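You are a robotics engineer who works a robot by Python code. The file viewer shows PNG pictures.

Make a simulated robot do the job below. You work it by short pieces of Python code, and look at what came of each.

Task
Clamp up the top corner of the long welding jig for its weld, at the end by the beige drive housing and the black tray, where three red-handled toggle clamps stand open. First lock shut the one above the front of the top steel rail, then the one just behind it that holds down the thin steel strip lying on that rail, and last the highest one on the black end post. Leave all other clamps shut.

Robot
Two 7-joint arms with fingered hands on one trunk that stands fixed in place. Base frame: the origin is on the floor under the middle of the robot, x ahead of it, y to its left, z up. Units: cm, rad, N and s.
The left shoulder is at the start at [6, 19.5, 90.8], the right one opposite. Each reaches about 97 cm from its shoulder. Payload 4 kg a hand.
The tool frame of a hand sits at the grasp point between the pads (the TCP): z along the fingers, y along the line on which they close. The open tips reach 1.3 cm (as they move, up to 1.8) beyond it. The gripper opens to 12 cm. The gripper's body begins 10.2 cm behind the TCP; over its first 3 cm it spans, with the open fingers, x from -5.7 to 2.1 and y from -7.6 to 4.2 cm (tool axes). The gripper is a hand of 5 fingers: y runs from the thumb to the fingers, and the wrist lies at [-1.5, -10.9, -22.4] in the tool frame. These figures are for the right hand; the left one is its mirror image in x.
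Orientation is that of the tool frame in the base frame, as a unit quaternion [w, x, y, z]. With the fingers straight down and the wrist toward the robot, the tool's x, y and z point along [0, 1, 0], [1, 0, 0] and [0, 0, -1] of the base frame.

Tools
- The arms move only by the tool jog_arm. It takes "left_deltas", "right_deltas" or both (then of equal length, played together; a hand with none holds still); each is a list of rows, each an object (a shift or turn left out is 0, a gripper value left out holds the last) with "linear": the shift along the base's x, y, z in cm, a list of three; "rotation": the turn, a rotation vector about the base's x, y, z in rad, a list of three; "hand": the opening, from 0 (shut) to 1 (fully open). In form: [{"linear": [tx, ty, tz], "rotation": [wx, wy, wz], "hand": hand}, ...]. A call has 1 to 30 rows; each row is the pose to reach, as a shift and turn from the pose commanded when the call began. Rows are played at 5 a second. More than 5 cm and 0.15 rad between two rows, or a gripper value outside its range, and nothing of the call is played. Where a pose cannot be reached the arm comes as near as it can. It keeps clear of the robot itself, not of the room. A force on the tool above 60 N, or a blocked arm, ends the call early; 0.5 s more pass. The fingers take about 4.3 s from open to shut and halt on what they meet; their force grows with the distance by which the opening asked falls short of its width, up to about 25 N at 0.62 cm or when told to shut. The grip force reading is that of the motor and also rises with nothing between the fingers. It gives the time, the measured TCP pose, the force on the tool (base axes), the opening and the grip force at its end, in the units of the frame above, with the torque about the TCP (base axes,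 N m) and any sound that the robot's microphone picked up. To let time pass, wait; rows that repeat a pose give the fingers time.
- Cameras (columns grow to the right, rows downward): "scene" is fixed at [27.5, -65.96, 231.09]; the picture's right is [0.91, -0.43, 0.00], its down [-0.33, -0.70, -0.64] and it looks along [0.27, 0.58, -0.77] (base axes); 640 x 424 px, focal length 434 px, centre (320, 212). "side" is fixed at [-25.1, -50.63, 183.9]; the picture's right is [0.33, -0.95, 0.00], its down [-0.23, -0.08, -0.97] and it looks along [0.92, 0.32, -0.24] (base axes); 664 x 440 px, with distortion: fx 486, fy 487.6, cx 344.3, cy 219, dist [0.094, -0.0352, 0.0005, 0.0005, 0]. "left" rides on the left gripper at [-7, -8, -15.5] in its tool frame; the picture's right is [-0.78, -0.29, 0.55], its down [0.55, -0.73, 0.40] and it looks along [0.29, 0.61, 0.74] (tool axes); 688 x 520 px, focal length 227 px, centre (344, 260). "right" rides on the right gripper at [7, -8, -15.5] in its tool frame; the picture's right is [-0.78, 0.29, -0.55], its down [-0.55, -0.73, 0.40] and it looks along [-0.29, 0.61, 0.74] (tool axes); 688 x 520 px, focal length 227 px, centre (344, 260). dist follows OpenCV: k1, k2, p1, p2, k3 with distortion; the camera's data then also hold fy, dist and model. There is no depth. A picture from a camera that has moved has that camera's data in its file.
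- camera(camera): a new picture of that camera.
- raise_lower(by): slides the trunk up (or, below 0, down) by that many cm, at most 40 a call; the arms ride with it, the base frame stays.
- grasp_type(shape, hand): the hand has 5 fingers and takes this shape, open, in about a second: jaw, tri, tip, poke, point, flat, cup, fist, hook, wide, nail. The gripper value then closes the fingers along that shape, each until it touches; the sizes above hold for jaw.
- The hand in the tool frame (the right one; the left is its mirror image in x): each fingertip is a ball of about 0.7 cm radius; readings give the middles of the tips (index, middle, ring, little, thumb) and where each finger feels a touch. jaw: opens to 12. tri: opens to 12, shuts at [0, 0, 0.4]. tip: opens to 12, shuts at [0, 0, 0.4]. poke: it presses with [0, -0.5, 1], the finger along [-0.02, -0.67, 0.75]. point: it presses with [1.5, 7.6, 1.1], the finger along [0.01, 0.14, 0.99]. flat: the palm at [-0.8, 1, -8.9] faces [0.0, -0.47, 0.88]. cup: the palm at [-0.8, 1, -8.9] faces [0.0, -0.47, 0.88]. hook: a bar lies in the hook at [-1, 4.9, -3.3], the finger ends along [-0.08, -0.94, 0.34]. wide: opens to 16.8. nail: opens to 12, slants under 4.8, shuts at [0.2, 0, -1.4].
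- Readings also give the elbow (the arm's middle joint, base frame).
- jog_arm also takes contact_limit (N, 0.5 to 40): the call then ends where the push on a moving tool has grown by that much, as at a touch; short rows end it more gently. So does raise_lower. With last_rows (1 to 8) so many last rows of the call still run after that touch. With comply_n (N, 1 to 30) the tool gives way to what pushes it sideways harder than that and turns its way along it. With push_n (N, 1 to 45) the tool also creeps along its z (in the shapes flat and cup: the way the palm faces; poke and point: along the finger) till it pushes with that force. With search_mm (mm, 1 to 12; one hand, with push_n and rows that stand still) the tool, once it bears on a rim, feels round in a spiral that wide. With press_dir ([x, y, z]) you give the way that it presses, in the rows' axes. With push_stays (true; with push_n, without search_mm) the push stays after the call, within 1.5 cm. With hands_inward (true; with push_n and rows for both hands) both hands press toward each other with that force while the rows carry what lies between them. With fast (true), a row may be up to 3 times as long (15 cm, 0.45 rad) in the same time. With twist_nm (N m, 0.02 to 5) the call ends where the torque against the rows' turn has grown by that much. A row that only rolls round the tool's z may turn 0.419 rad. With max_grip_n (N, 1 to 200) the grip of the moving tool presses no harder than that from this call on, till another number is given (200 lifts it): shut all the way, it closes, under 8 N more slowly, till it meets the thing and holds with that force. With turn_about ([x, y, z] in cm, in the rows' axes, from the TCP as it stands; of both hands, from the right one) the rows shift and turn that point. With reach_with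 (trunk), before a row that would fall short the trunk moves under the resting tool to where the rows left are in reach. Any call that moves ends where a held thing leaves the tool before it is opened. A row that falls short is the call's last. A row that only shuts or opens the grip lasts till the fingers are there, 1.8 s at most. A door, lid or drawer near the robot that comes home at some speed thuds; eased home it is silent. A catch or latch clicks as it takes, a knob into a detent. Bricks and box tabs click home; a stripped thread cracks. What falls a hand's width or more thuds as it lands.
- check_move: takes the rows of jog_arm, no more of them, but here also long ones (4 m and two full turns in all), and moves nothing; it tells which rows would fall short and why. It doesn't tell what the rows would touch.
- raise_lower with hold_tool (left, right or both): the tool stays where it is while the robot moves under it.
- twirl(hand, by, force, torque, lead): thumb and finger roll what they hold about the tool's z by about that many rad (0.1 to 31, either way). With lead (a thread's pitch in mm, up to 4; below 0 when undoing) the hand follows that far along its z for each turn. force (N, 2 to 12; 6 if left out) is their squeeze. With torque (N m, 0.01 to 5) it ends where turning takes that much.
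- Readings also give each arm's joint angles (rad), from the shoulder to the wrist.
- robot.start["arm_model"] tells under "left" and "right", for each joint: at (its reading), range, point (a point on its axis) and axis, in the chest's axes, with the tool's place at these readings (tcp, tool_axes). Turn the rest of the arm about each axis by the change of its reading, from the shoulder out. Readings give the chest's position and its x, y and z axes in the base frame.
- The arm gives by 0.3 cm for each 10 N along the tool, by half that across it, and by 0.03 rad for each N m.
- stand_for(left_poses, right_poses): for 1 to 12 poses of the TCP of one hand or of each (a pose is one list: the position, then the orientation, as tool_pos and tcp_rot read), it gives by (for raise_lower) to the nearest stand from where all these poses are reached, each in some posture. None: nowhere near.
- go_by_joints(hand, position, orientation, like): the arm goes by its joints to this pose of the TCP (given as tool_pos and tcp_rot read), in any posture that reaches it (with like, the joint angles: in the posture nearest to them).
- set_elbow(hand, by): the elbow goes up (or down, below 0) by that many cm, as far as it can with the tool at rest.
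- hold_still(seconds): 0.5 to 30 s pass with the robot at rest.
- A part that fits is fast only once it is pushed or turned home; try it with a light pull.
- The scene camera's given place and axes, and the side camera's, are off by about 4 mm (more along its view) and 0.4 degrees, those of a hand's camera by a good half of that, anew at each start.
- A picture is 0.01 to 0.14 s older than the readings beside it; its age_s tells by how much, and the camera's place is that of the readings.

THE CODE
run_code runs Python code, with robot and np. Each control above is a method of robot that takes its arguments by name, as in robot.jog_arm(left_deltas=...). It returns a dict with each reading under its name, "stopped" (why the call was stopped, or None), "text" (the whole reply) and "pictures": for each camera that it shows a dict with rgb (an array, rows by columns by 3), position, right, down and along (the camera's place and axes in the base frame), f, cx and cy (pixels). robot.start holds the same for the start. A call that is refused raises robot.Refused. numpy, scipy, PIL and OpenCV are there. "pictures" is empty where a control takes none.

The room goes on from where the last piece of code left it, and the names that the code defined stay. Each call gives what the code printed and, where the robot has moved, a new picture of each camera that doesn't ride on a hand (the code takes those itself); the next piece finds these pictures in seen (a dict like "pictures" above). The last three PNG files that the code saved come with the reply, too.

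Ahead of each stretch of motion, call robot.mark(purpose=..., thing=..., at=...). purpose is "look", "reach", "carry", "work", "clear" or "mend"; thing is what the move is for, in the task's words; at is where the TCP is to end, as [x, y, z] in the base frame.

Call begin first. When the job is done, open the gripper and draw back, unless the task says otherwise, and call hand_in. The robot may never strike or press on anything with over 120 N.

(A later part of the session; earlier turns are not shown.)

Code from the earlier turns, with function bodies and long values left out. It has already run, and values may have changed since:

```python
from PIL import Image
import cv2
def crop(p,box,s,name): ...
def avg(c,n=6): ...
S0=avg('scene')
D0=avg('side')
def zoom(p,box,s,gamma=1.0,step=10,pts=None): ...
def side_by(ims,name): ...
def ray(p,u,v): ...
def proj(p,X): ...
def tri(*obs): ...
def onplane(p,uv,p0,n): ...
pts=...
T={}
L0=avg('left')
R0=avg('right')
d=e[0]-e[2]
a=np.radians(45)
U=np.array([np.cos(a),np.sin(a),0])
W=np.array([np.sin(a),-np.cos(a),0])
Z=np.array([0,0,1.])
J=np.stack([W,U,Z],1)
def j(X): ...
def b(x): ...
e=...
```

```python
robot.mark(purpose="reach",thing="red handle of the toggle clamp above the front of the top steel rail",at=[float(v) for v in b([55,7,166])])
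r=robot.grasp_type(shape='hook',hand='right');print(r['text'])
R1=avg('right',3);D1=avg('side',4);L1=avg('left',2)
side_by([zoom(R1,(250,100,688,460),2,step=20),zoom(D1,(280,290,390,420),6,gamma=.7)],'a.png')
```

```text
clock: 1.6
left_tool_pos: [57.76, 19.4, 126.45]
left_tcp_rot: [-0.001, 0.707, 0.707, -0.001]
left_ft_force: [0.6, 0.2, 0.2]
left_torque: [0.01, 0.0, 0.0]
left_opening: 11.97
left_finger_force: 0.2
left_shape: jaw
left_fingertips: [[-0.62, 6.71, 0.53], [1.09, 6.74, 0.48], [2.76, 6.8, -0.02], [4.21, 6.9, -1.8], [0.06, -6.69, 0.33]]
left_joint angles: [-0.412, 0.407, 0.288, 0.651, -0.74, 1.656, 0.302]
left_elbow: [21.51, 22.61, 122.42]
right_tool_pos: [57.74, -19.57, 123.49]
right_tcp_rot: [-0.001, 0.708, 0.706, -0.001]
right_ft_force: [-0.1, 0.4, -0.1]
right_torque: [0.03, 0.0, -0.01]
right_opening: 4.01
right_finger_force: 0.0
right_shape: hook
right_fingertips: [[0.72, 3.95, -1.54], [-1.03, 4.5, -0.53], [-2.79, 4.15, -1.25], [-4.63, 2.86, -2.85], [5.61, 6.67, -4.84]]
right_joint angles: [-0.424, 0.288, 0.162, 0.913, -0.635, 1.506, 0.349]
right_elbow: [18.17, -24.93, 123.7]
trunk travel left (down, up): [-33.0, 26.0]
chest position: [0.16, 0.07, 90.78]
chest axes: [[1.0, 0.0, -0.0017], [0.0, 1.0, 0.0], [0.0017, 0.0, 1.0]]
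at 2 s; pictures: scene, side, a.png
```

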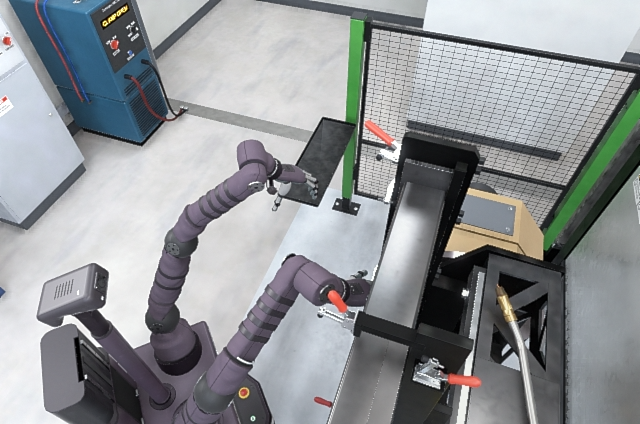

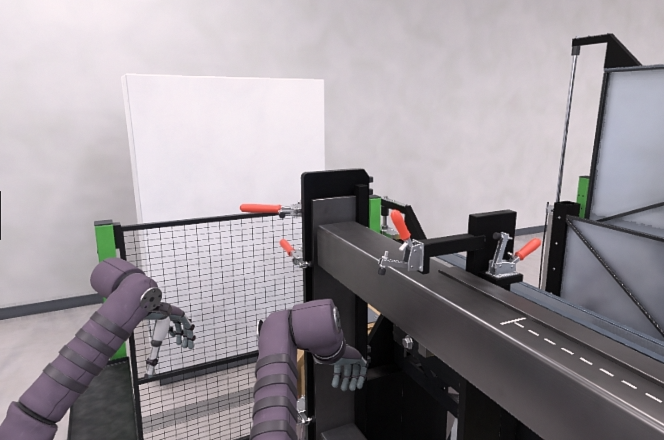

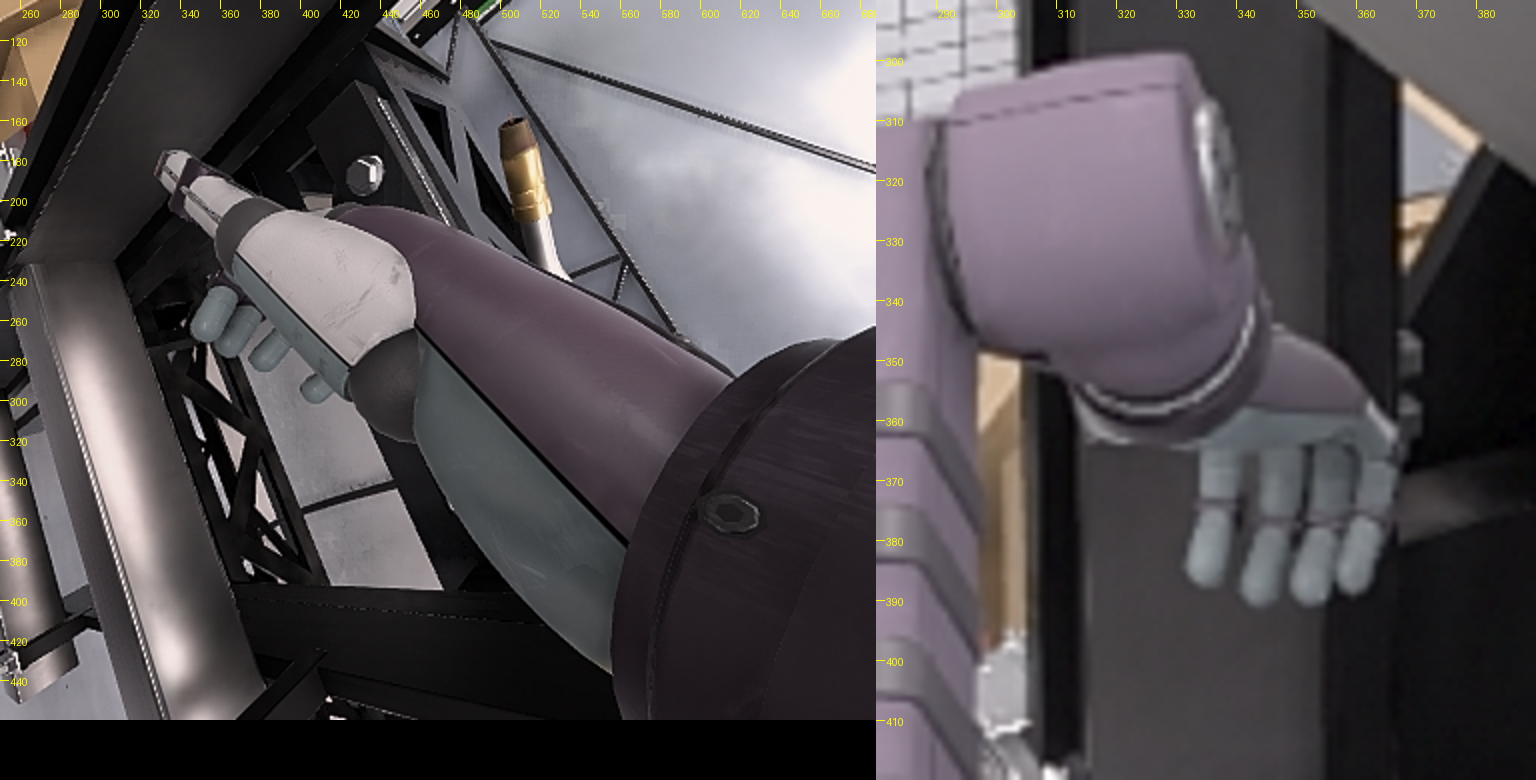

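```python
from scipy.spatial.transform import Rotation as Rot, Slerp
from scipy.optimize import least_squares
last=r
AM=robot.start['arm_model']
def q2R(q):return Rot.from_quat([q[1],q[2],q[3],q[0]]).as_matrix()
def R2q(R):q=Rot.from_matrix(R).as_quat();return [float(q[3]),float(q[0]),float(q[1]),float(q[2])]
def pose(h,r=None):
    r=r or last;return np.array(r[h+'_tool_pos'],float),q2R(r[h+'_tcp_rot'])
def fk(h,q,cz):
    m=AM[h];R=np.eye(3);t=np.zeros(3);Ps=[];As=[]
    for i in range(7):
        p=np.array(m['point'][i]);ax=np.array(m['axis'][i]);ax=ax/np.linalg.norm(ax)
        Ps.append(R@p+t);As.append(R@ax)
        Ri=Rot.from_rotvec(ax*(q[i]-m['at'][i])).as_matrix()
        t=t+R@(p-Ri@p);R=R@Ri
    c=np.array([.16,.07,cz])
    return R@np.array(m['tcp'])+t+c,R@np.array(m['tool_axes']).T,np.array(Ps)+c,np.array(As)
def ik(h,p,R,q0,cz):
    rg=np.array(AM[h]['range']);q0=np.clip(q0,rg[:,0]+1e-3,rg[:,1]-1e-3)
    def f(q):
        a,B,_,_=fk(h,q,cz);return np.r_[a-p,30*Rot.from_matrix(B@R.T).as_rotvec(),.3*(q-q0)]
    s=least_squares(f,q0,bounds=(rg[:,0],rg[:,1]));return s.x,np.linalg.norm(s.fun[:6])
print(fk('right',r['right_joint angles'],90.78)[:2])
tips=np.array(r['right_fingertips']);dd=np.array([-.08,-.94,.34])
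caps=[]
for i,(n,mcp,pip) in enumerate([('index',(1.3,3.5,-8.1),(1.15,7.0,-4.7)),('middle',(-.7,3.9,-7.9),(-.8,7.8,-3.9)),('ring',(-2.7,3.7,-8),(-2.7,7.3,-4.4)),('little',(-4.7,3,-8.4),(-4.7,5.8,-5.5))]):
    dip=tips[i]-2*dd
    caps+=[(n+'3',tips[i],dip,.72),(n+'2',dip,pip,.8),(n+'1',pip,mcp,.9)]
for x in (.7,-1.5,-4):caps.append(('palm',(x,-3,-12.5),(x,3,-9),1.9))
caps+=[('thumb1',(1.5,-1.5,-10.5),(3.6,2.6,-7.7),1.5),('thumb2',(3.6,2.6,-7.7),tips[4],.9),('wrist',(-1.5,-10.9,-22.4),(-1.5,-6.5,-16.6),4.5),('w6',(-1.5,-10.9,-22.4),(-1.5,-10.9,-22.5),6.2),('cam',(7,-8,-15.5),(7,-8,-15.6),2.5)]
def spheres(caps,mir=1):
    N=[];C=[];Rr=[]
    for n,a_,b_,rr in caps:
        a_=np.array(a_,float);b_=np.array(b_,float)
        for t in np.linspace(0,1,max(2,int(np.linalg.norm(b_-a_)/.6)+1)):
            N.append(n);C.append((a_+t*(b_-a_))*[mir,1,1]);Rr.append(rr)
    return np.array(N),np.array(C),np.array(Rr)
HS=spheres(caps)
boxes={'rail':((60.7,-100,145),(70.8,49,155.4)),'block':((70.6,5.9,130),(79.3,8,165.4)),'bar':((60.3,5.5,157.5),(72,8.3,162.3)),'c1base':((58,5.7,157.8),(60.5,8,162)),
 'c2base':((71.5,1.3,154),(77.5,6,156.2)),'c2body':((72.3,2.3,156),(76.8,4.3,158)),'post':((59,49,60),(73,52,165.5)),'rail2':((60.7,-100,98),(70.8,49,112))}
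def clear(p,R,HS=HS,extra={},skip=()):
    N,C,Rr=HS;X=j(p+C@R.T);out=[]
    for k,(lo,hi) in boxes.items():
        d=np.linalg.norm(np.maximum(0,np.maximum(np.array(lo)-X,X-np.array(hi))),axis=1)-Rr
        i=d.argmin();out.append((round(float(d[i]),2),k,str(N[i])))
    for k,(a_,b_,rr) in extra.items():
        a_=np.array(a_,float);v=np.array(b_,float)-a_;t=np.clip((X-a_)@v/(v@v),0,1)
        d=np.linalg.norm(X-a_-t[:,None]*v,axis=1)-Rr-rr
        if k.startswith('h'):d=np.where(np.isin(N,skip),99,d)
        i=d.argmin();out.append((round(float(d[i]),2),k,str(N[i])))
    return sorted(out)
G=(tips[1]+tips[2])/2;ln=tips[1]-tips[2];ln/=np.linalg.norm(ln)
e3=dd-(dd@ln)*ln;e3/=np.linalg.norm(e3);Ft=np.stack([np.cross(ln,e3),ln,e3],1)
def orient(delta,roll=0,yaw=0):
    # delta: angle of the finger ends below +w; tip line along u; roll about w (thumb side up)
    d=np.radians(delta);v=np.array([np.cos(d),0,-np.sin(d)]);l=np.array([0,1.,0])
    Fj=np.stack([np.cross(l,v),l,v],1)
    return J@Rot.from_rotvec([0,0,np.radians(yaw)]).as_matrix()@Rot.from_rotvec([np.radians(roll),0,0]).as_matrix()@Fj@Ft.T
P1=np.array([59.23,6.85,161.16]);P2=np.array([75.62,3.3,157.33])
def hd(th):t=np.radians(th);return np.array([np.cos(t),0,np.sin(t)])
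def gp(P,th,rr=5.9,off=1.15):return P+rr*hd(th)-off*hd(th+90)
q=np.array(r['right_joint angles'])
for delta in (100,115,130):
    R=orient(delta)
    for th in (110,118.6,150,180,186):
        p=b(gp(P1,th))-R@G;qq,e=ik('right',p,R,q,116.7);F=fk('right',qq,116.7)
        print('c1',delta,th,round(e,2),qq,'elb',j(F[2][3]),'wr',j(F[2][5]),clear(p,R,extra={'h':(P1,P1+6.67*hd(max(th,118.6)),.8)},skip=('middle3','ring3'))[:2])
for delta in (115,130,145):
  for roll in (15,30,45):
    R=orient(delta,roll)
    for th in (20,45,90):
        p=b(gp(P2,th))-R@G;qq,e=ik('right',p,R,q,116.7);F=fk('right',qq,116.7)
        ex={'h':(P2,P2+6.67*hd(max(th,26.5)),.8)}
        if th<30:ex['arm']=((72.8,3.3,162.5),(76.2,3.3,161.7),.9)
        print('c2',delta,roll,th,round(e,2),'elb',j(F[2][3]),'wr',j(F[2][5]),clear(p,R,extra=ex,skip=('middle3','ring3'))[:3])
```

```text
(array([ 57.51, -19.42, 123.82]), array([[ 0.,  1.,  0.],
       [ 1., -0.,  0.],
       [ 0.,  0., -1.]]))
c1 100 110 0.02 [-0.49 -0.53  0.01  1.93 -1.69  0.8   1.25] elb [ 21.17 -30.98 144.71] wr [ 34.17  -3.52 165.53] [(0.63, 'h', 'index3'), (4.38, 'c1base', 'middle3')]
c1 100 118.6 0.02 [-0.5  -0.54  0.03  1.95 -1.69  0.83  1.25] elb [ 21.08 -31.31 144.46] wr [ 33.29  -3.52 165.32] [(0.6, 'h', 'index3'), (4.21, 'c1base', 'ring3')]
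c1 100 150 0.02 [-0.55 -0.59  0.05  2.05 -1.71  0.9   1.3 ] elb [ 21.05 -32.75 143.26] wr [ 30.57  -3.52 163.53] [(0.76, 'h', 'index3'), (3.82, 'c1base', 'middle3')]
c1 100 180 0.02 [-0.6  -0.64  0.03  2.15 -1.76  0.95  1.36] elb [ 21.51 -34.19 141.87] wr [ 29.2   -3.52 160.74] [(1.13, 'h', 'index3'), (3.94, 'c1base', 'middle3')]
c1 100 186 0.02 [-0.62 -0.65  0.02  2.18 -1.78  0.96  1.38] elb [ 21.66 -34.45 141.59] wr [ 29.12  -3.52 160.12] [(1.21, 'h', 'index3'), (3.91, 'c1base', 'ring2')]
c1 115 110 0.01 [-0.29 -0.42  0.23  1.66 -1.21  0.96  0.99] elb [ 19.94 -26.93 147.51] wr [ 34.58  -3.52 171.82] [(0.75, 'h', 'index3'), (4.38, 'c1base', 'middle3')]
c1 115 118.6 0.01 [-0.3  -0.44  0.24  1.68 -1.22  0.98  1.  ] elb [ 19.7  -27.32 147.3 ] wr [ 33.7   -3.52 171.61] [(0.64, 'h', 'index3'), (4.21, 'c1base', 'middle3')]
c1 115 150 0.01 [-0.32 -0.5   0.26  1.79 -1.25  1.    1.07] elb [ 18.71 -29.   146.29] wr [ 30.98  -3.52 169.83] [(0.93, 'h', 'index3'), (3.82, 'c1base', 'middle3')]
c1 115 180 0.01 [-0.34 -0.56  0.26  1.92 -1.28  0.99  1.15] elb [ 17.89 -30.67 145.13] wr [ 29.62  -3.52 167.03] [(1.34, 'h', 'index3'), (3.57, 'c1base', 'ring2')]
c1 115 186 0.01 [-0.35 -0.57  0.25  1.94 -1.29  0.99  1.17] elb [ 17.77 -30.97 144.9 ] wr [ 29.53  -3.52 166.41] [(1.35, 'h', 'ring2'), (3.39, 'c1base', 'ring2')]
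c1 130 110 0.01 [-0.33 -0.26  0.27  1.31 -1.01  1.28  0.85] elb [ 23.06 -22.38 149.34] wr [ 36.61  -3.52 177.79] [(0.96, 'h', 'index3'), (4.38, 'c1base', 'middle3')]
c1 130 118.6 0.01 [-0.33 -0.27  0.29  1.34 -1.01  1.29  0.87] elb [ 22.71 -22.86 149.2 ] wr [ 35.73  -3.52 177.58] [(0.74, 'h', 'index3'), (4.21, 'c1base', 'middle3')]
c1 130 150 0.01 [-0.31 -0.35  0.32  1.48 -1.01  1.28  0.95] elb [ 21.15 -24.97 148.44] wr [ 33.01  -3.52 175.8 ] [(1.13, 'h', 'index3'), (3.82, 'c1base', 'middle3')]
c1 130 180 0.01 [-0.3  -0.43  0.33  1.63 -1.    1.23  1.01] elb [ 19.55 -27.   147.49] wr [ 31.65  -3.52 173.  ] [(1.17, 'h', 'ring2'), (3.05, 'c1base', 'ring2')]
c1 130 186 0.01 [-0.29 -0.44  0.32  1.65 -1.    1.21  1.02] elb [ 19.26 -27.36 147.3 ] wr [ 31.56  -3.52 172.38] [(1.04, 'h', 'ring2'), (2.88, 'c1base', 'ring2')]
c2 115 15 20 0.04 elb [ 24.26 -18.73 150.35] wr [ 57.87  -7.97 160.16] [(-2.18, 'arm', 'thumb1'), (-0.9, 'block', 'thumb2'), (-0.66, 'rail', 'w6')]
c2 115 15 45 0.03 elb [ 24.48 -19.57 150.07] wr [ 56.91  -7.95 162.58] [(-0.12, 'h', 'middle2'), (0.02, 'block', 'index3'), (0.55, 'bar', 'cam')]
c2 115 15 90 0.03 elb [ 22.4  -21.14 149.9 ] wr [ 53.07  -7.95 165.11] [(0.02, 'block', 'index3'), (0.44, 'h', 'index3'), (3.01, 'bar', 'index3')]
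c2 115 30 20 0.04 elb [ 23.08 -16.37 151.11] wr [ 57.86  -8.08 157.16] [(-2.81, 'rail', 'w6'), (-1.55, 'arm', 'thumb1'), (-0.77, 'h', 'middle2')]
c2 115 30 45 0.04 elb [ 22.51 -16.35 151.2 ] wr [ 56.91  -8.08 159.59] [(-0.52, 'rail', 'w6'), (-0.22, 'h', 'middle2'), (0.37, 'block', 'index3')]
c2 115 30 90 0.05 elb [ 26.52 -27.69 145.89] wr [ 53.06  -8.05 162.18] [(0.26, 'h', 'index3'), (0.37, 'block', 'index3'), (2.86, 'rail', 'wrist')]
c2 115 45 20 0.04 elb [ 23.6  -17.66 150.75] wr [ 57.86  -7.4  154.25] [(-4.5, 'rail', 'wrist'), (-0.68, 'h', 'middle2'), (-0.63, 'arm', 'thumb1')]
c2 115 45 45 0.04 elb [ 22.4  -16.16 151.25] wr [ 56.91  -7.4  156.67] [(-2.48, 'rail', 'wrist'), (-0.18, 'h', 'middle2'), (0.83, 'block', 'index3')]
c2 115 45 90 0.03 elb [ 18.65 -15.19 151.7 ] wr [ 53.07  -7.39 159.23] [(0.11, 'h', 'index3'), (0.78, 'rail', 'wrist'), (0.83, 'block', 'index3')]
c2 130 15 20 0.01 elb [ 28.23 -17.25 149.74] wr [ 59.87  -9.48 165.91] [(-0.83, 'block', 'thumb2'), (-0.21, 'h', 'middle2'), (-0.11, 'arm', 'thumb1')]
c2 130 15 45 0.01 elb [ 28.48 -16.77 149.77] wr [ 58.92  -9.48 168.33] [(0.13, 'block', 'index3'), (0.18, 'h', 'middle2'), (3.43, 'c2body', 'little3')]
c2 130 15 90 0.01 elb [ 26.73 -18.64 149.82] wr [ 55.08  -9.48 170.87] [(0.13, 'block', 'index3'), (0.41, 'h', 'index3'), (3.42, 'bar', 'index3')]
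c2 130 30 20 0.01 elb [ 26.9  -19.17 149.62] wr [ 59.87 -11.02 162.34] [(-0.32, 'h', 'middle2'), (0.5, 'arm', 'thumb1'), (0.53, 'block', 'thumb2')]
c2 130 30 45 0.01 elb [ 26.88 -19.02 149.67] wr [ 58.92 -11.02 164.77] [(0.07, 'h', 'middle2'), (0.58, 'block', 'index3'), (2.9, 'c2body', 'little3')]
c2 130 30 90 0.01 elb [ 24.84 -20.89 149.56] wr [ 55.09 -11.03 167.31] [(0.24, 'h', 'index3'), (0.58, 'block', 'index3'), (3.57, 'c2body', 'little3')]
c2 130 45 20 0.01 elb [ 26.16 -20.82 149.28] wr [ 59.87 -11.59 158.5 ] [(-3.0, 'rail', 'w6'), (-0.44, 'h', 'index3'), (1.26, 'arm', 'thumb1')]
c2 130 45 45 0.01 elb [ 25.78 -20.58 149.46] wr [ 58.92 -11.59 160.92] [(-0.4, 'rail', 'w6'), (0.01, 'h', 'index3'), (1.12, 'block', 'index3')]
c2 130 45 90 0.01 elb [ 23.09 -21.73 149.58] wr [ 55.09 -11.6  163.46] [(0.12, 'h', 'index3'), (1.12, 'block', 'index3'), (2.66, 'c2body', 'little3')]
c2 145 15 20 0.01 elb [ 35.97 -10.9  147.21] wr [ 63.37 -10.84 170.97] [(-0.02, 'block', 'thumb2'), (0.18, 'h', 'index3'), (1.99, 'arm', 'thumb1')]
c2 145 15 45 0.16 elb [ 38.04  -8.84 145.92] wr [ 62.28 -10.83 173.24] [(0.23, 'block', 'index3'), (0.37, 'h', 'index3'), (3.67, 'c2body', 'little3')]
c2 145 15 90 0.08 elb [ 35.95  -8.76 147.25] wr [ 58.52 -10.84 175.86] [(0.22, 'block', 'index3'), (0.46, 'h', 'index3'), (3.88, 'bar', 'index3')]
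c2 145 30 20 0.01 elb [ 32.23 -14.38 148.79] wr [ 63.37 -13.64 166.89] [(-0.25, 'h', 'index3'), (1.12, 'block', 'index3'), (2.34, 'arm', 'thumb1')]
c2 145 30 45 0.01 elb [ 32.91 -13.71 148.58] wr [ 62.41 -13.64 169.31] [(0.1, 'h', 'index3'), (0.76, 'block', 'index3'), (3.15, 'c2body', 'little3')]
c2 145 30 90 0.01 elb [ 30.21 -15.11 149.5 ] wr [ 58.58 -13.64 171.85] [(0.31, 'h', 'index3'), (0.75, 'block', 'index3'), (3.85, 'c2body', 'little3')]
c2 145 45 20 0.01 elb [ 29.98 -16.55 149.31] wr [ 63.37 -15.29 162.21] [(-0.55, 'h', 'index3'), (0.6, 'rail', 'w6'), (1.64, 'block', 'index3')]
c2 145 45 45 0.01 elb [ 29.99 -16.36 149.34] wr [ 62.41 -15.29 164.63] [(-0.05, 'h', 'index3'), (1.37, 'block', 'index3'), (2.58, 'c2base', 'little3')]
c2 145 45 90 0.01 elb [ 27.4  -19.08 149.51] wr [ 58.58 -15.3  167.17] [(0.22, 'h', 'index3'), (1.2, 'block', 'middle3'), (2.93, 'c2body', 'little3')]
at 2 s; pictures: none, as the robot has not moved
```

```python
from scipy.interpolate import PchipInterpolator
CMD={'right':pose('right'),'left':pose('left')}
def rows(h,poses,hand=None):
    p0,R0_=CMD[h];out=[]
    for p,R in poses:
        d={'linear':[float(v) for v in p-p0],'rotation':[float(v) for v in Rot.from_matrix(R@R0_.T).as_rotvec()]}
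        if hand is not None:d['hand']=hand
        out.append(d)
    return out
def path(h,way,g,step=3.0,rstep=.11,ease=True):
    # way: list of (jig position of tool point g, R)
    p0,R0_=CMD[h];X=np.array([j(p0+R0_@g)]+[w[0] for w in way],float);Rs=Rot.from_matrix([R0_]+[w[1] for w in way])
    c=np.maximum(np.linalg.norm(np.diff(X,axis=0),axis=1)/step,(Rs[1:]*Rs[:-1].inv()).magnitude()/rstep)
    s=np.r_[0,np.cumsum(c)];n=int(np.ceil(s[-1]*(1.25 if ease else 1)));t=np.arange(1,n+1)/n
    if ease:t=.5*t+.5*(3*t*t-2*t**3)
    t=np.minimum(t*s[-1],s[-1]);f=PchipInterpolator(s,X);sl=Slerp(s,Rs)
    return [(b(f(v))-sl(v).as_matrix()@g,sl(v).as_matrix()) for v in t]
def show(r,h,g):
    p,R=pose(h,r)
    print('stopped',r['stopped'],'| g',j(p+R@g),'F',j(r[h+'_ft_force']),'T',r[h+'_torque'],'elbow',j(r[h+'_elbow']),'chest',r['chest position'])
    for l in r['text'].split('\n'):
        if not l.startswith(('left','right','chest')) or (l.startswith(h) and any(k in l for k in ('finger','touch','joint','mean','open'))):print('  ',l)
def go(h,poses,g,hand=None,**k):
    global last
    r=robot.jog_arm(**{h+'_deltas':rows(h,poses,hand)},**k);last=r
    CMD[h]=poses[-1] if r['stopped'] is None else pose(h,r)
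    show(r,h,g);return r
RA=orient(115)
ps=path('right',[((47,22,133),Slerp([0,1],Rot.from_matrix([CMD['right'][1],RA]))(.45).as_matrix()),((45,6.85,145),RA)],G)
print(len(ps),[clear(*p)[0] for p in ps])
print(robot.check_move(right_deltas=rows('right',ps))['text'])
c1open={'h':(P1,P1+6.67*hd(118.6),.8),'arm':((53.9,6.8,158.4),(54.3,6.8,161.6),.8)}
print([clear(ps[-1][0]+[0,0,z],RA,extra=c1open)[0] for z in range(0,27,3)])
for k,o in {'post':((D0,(103,223)),(S0,(358,16))),'tray':((D0,(123,360)),(S0,(355,124)))}.items():print(k,tri(*o))
```

```text
15 [(7.84, 'rail', 'wrist'), (9.97, 'rail', 'palm'), (10.5, 'rail', 'palm'), (11.37, 'rail', 'palm'), (12.58, 'rail', 'palm'), (13.21, 'rail', 'little1'), (13.25, 'rail', 'ring1'), (13.02, 'rail', 'ring1'), (13.0, 'rail', 'ring1'), (13.17, 'rail', 'ring1'), (13.5, 'rail', 'ring1'), (13.79, 'rail', 'ring2'), (13.88, 'rail', 'ring2'), (13.99, 'rail', 'ring2'), (14.06, 'rail', 'middle2')]
every row is in reach
right fingertips at the last pose, as now bent (base frame): [[36.8, -24.2, 145.8], [37.2, -26.1, 145.3], [35.9, -27.5, 145.2], [33.3, -28.5, 145.3], [38.1, -20.2, 150.7]]
[(10.63, 'arm', 'middle1'), (8.73, 'arm', 'middle1'), (7.44, 'arm', 'middle1'), (6.87, 'arm', 'ring2'), (6.5, 'arm', 'ring2'), (6.85, 'arm', 'ring2'), (7.47, 'arm', 'ring2'), (8.65, 'h', 'ring2'), (9.3, 'h', 'ring2')]
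post (array([128.21, 106.61, 133.77]), array([0.2, 0.2]))
tray (array([130.3 , 105.83,  70.93]), array([0.27, 0.27]))
at 2 s; pictures: scene, side
```

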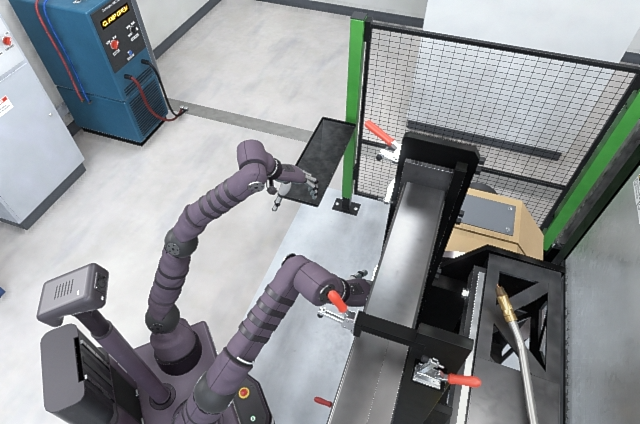

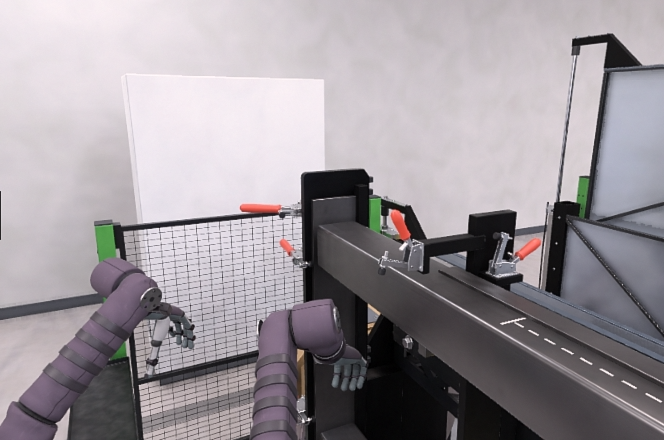

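```python
fl=lambda v:[float(x) for x in v]
robot.mark(purpose="reach",thing="red handle of the toggle clamp above the front of the top steel rail",at=fl(b(gp(P1,110))-RA@G))
r=go('right',ps,G)
R2=avg('right',3)
if r['stopped'] is None and j(r['right_elbow'])[0]<45:
    r=robot.raise_lower(by=min(26,r['trunk travel left (down, up)'][1]));last=r;show(r,'right',G)
    CMD={'right':pose('right'),'left':pose('left')}
R3=avg('right',4);L3=avg('left',4)
side_by([Image.fromarray(R2['rgb']),Image.fromarray(R3['rgb'])],'a.png')
Image.fromarray(L3['rgb']).save('b.png')
```

```text
stopped None | g [ 44.88   6.83 145.18] F [ 0.78  0.35 -0.6 ] T [0.01, 0.03, 0.0] elbow [ 23.   -26.48 121.26] chest [-0.02, -0.0, 90.83]
   clock: 5.8
   right_opening: 4.01
   right_finger_force: 0.1
   right_fingertips: [[0.73, 3.8, -1.6], [-0.91, 4.13, -0.9], [-2.82, 3.5, -1.56], [-4.57, 2.49, -3.28], [5.51, 6.72, -4.64]]
   right_joint angles: [-0.618, -0.37, 0.41, 1.59, -1.361, 1.454, 1.075]
   right joints allow a turn about the tool's z of: [0.873, -1.92]
   trunk travel left (down, up): [-33.0, 26.0]
stopped None | g [ 44.94   6.8  171.02] F [-0.    0.71  0.2 ] T [-0.01, -0.03, -0.02] elbow [ 23.46 -26.49 147.25] chest [0.11, -0.14, 116.76]
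   clock: 9.6
   right_opening: 4.01
   right_finger_force: 0.0
   right_fingertips: [[0.73, 3.8, -1.6], [-0.91, 4.13, -0.9], [-2.82, 3.5, -1.56], [-4.57, 2.49, -3.28], [5.51, 6.72, -4.64]]
   right_joint angles: [-0.637, -0.367, 0.4, 1.59, -1.368, 1.461, 1.077]
   trunk travel left (down, up): [-59.0, 0.0]
at 10 s; pictures: scene, side, a.png, b.png
```

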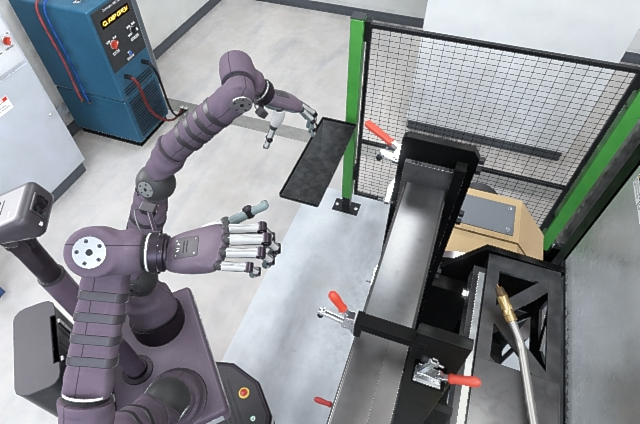

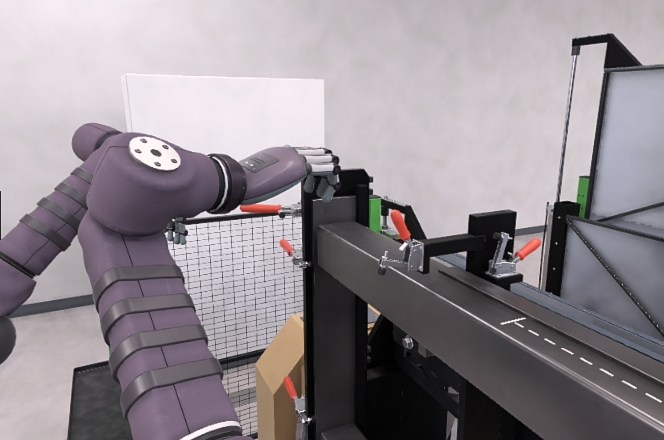

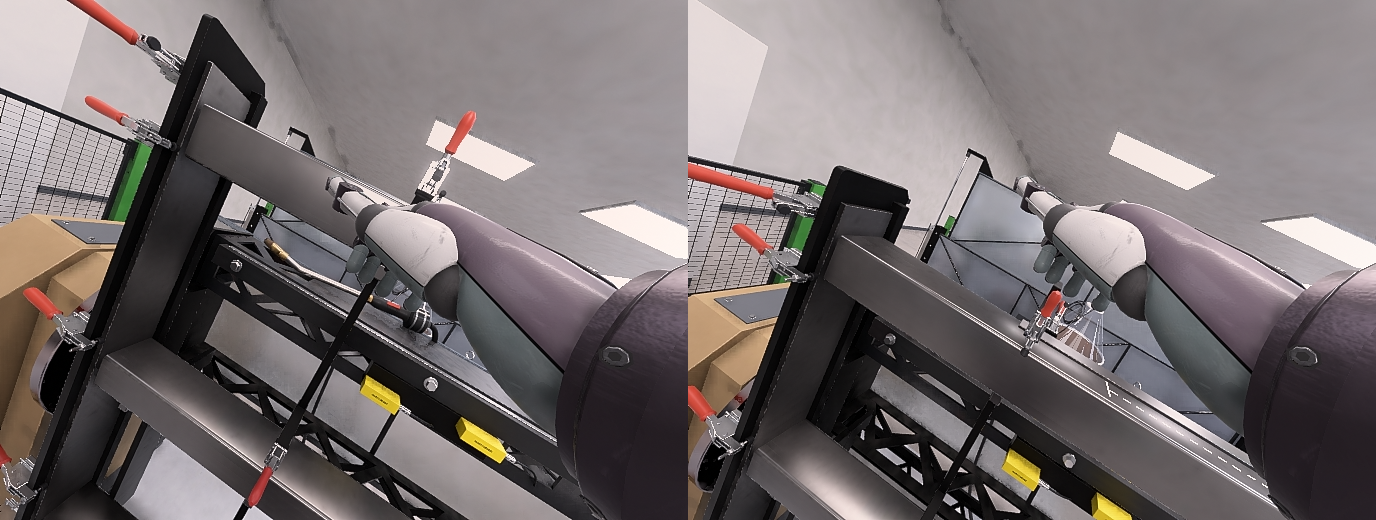

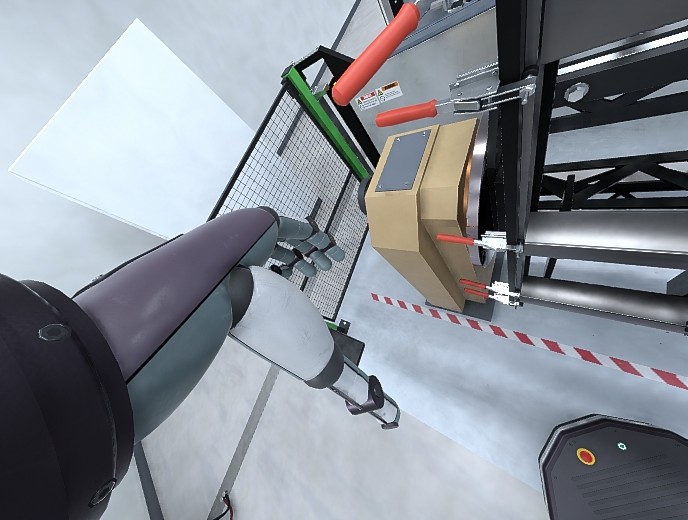

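```python
S3=avg('scene',4);D3=avg('side',4)
def mkcaps(tips):
    caps=[]
    for i,(n,mcp,pip) in enumerate([('index',(1.3,3.5,-8.1),(1.15,7.0,-4.7)),('middle',(-.7,3.9,-7.9),(-.8,7.6,-4.1)),('ring',(-2.7,3.7,-8),(-2.7,7.0,-4.5)),('little',(-4.7,3,-8.4),(-4.7,5.8,-5.5))]):
        dip=tips[i]-2*dd
        caps+=[(n+'3',tips[i],dip,.72),(n+'2',dip,pip,.8),(n+'1',pip,mcp,.9)]
    for x in (.7,-1.5,-4):caps.append(('palm',(x,-3,-12.5),(x,3,-9),1.9))
    caps+=[('thumb1',(1.5,-1.5,-10.5),(3.6,2.6,-7.7),1.5),('thumb2',(3.6,2.6,-7.7),tips[4],.9),('wrist',(-1.5,-10.9,-22.4),(-1.5,-6.5,-16.6),4.5),('w6',(-1.5,-10.9,-22.4),(-1.5,-10.9,-22.5),6.2),('cam',(7,-8,-15.5),(7,-8,-15.6),2.5)]
    return caps
tips=np.array(last['right_fingertips']);caps=mkcaps(tips)
p,R=pose('right');K=np.array([c[1] for c in caps]+[c[2] for c in caps],float);X=p+K@R.T
side_by([zoom(S3,(150,190,295,290),6,pts=proj(S3,X)),zoom(D3,(240,135,350,215),6,gamma=.7,pts=proj(D3,X))],'a.png')
Y=np.array([T[k] for k in T])
side_by([zoom(R2,(400,100,500,220),6,pts=proj(R2,Y)),zoom(R3,(315,165,480,365),5,pts=np.vstack([proj(R3,Y),proj(R3,X[:17])]))],'b.png')
side_by([zoom(L3,(320,0,550,140),5,pts=proj(L3,Y))],'c.png')
```

```text
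at 10 s; pictures: a.png, b.png, c.png
```

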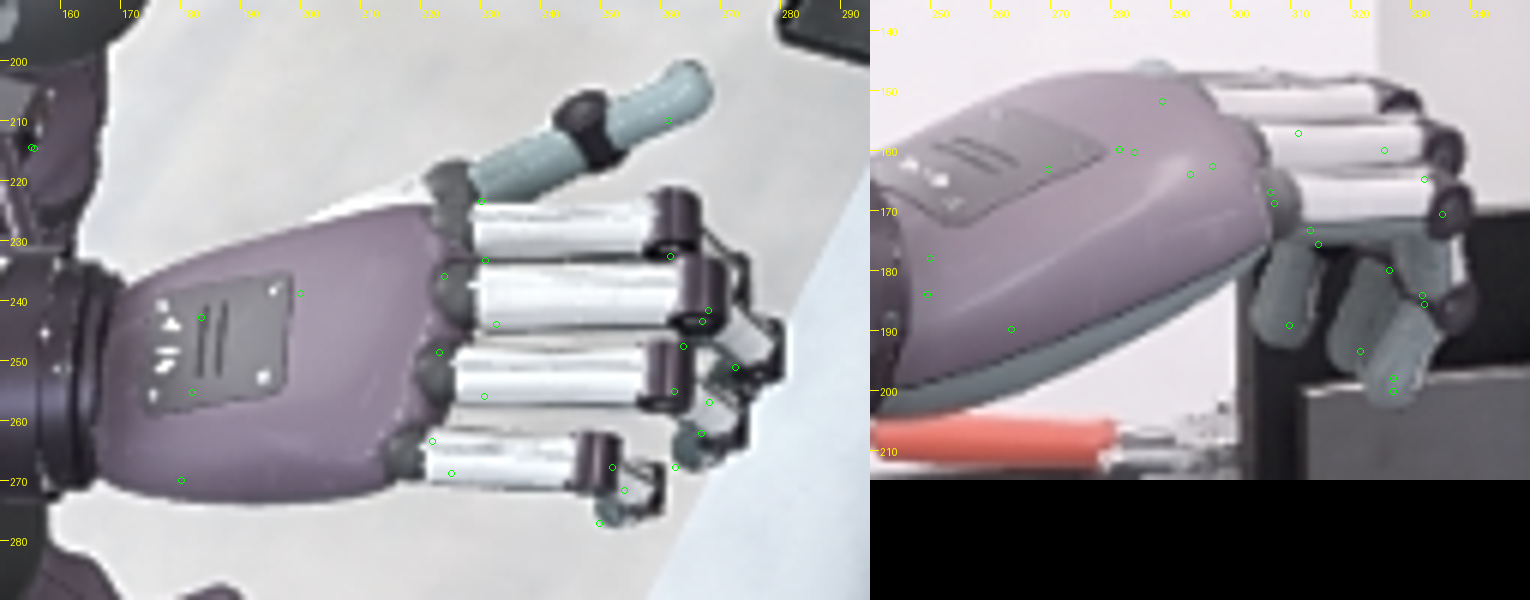

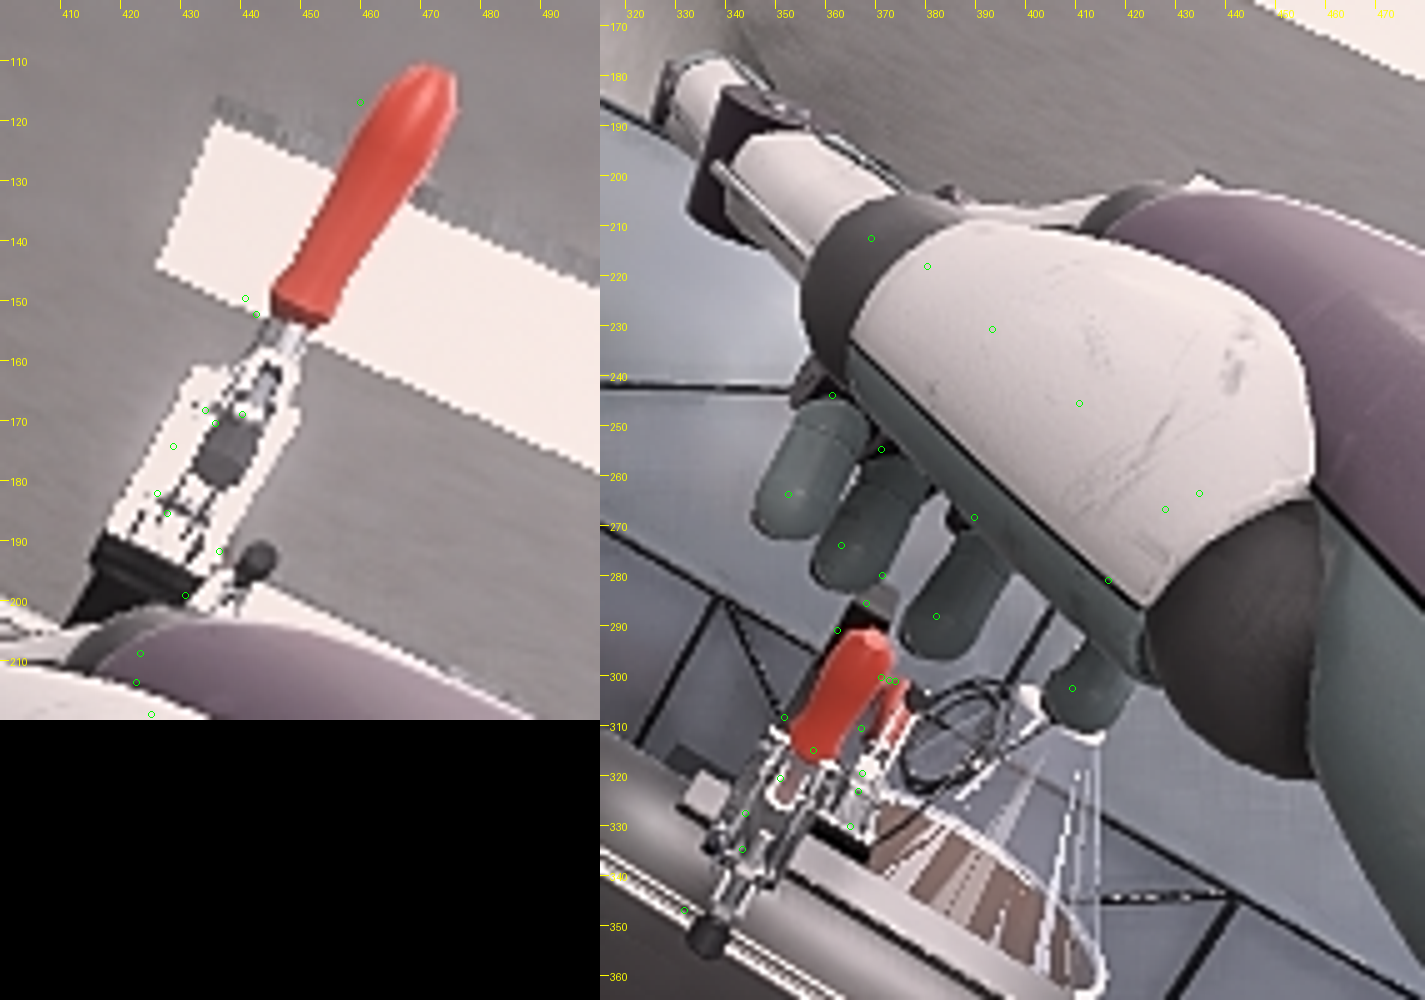

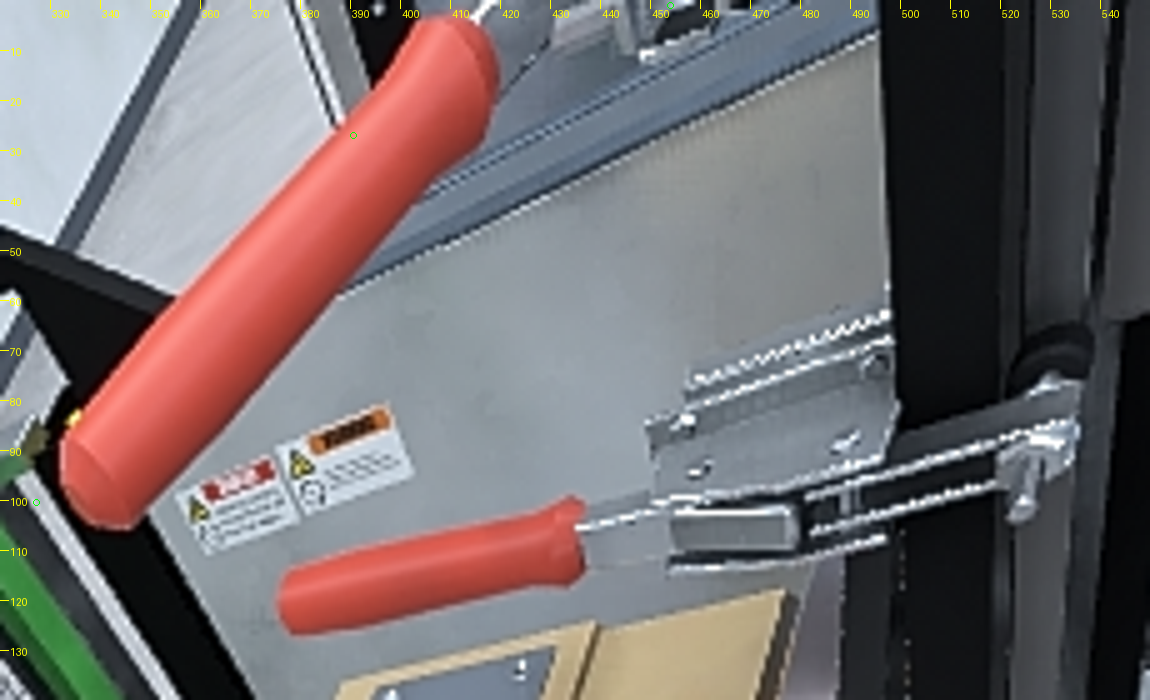

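```python
pl,Rl=pose('left');XL=pl+np.array(last['left_fingertips'])@Rl.T
side_by([zoom(S3,(255,95,330,155),9,pts=proj(S3,XL)),zoom(L3,(260,200,420,440),3.5,pts=proj(L3,XL),step=20)],'a.png')
side_by([zoom(R2,(70,0,280,170),6,gamma=.8)],'b.png')
side_by([zoom(R3,(0,155,230,295),6,gamma=.8)],'c.png')
```

```text
at 10 s; pictures: a.png, b.png, c.png
```

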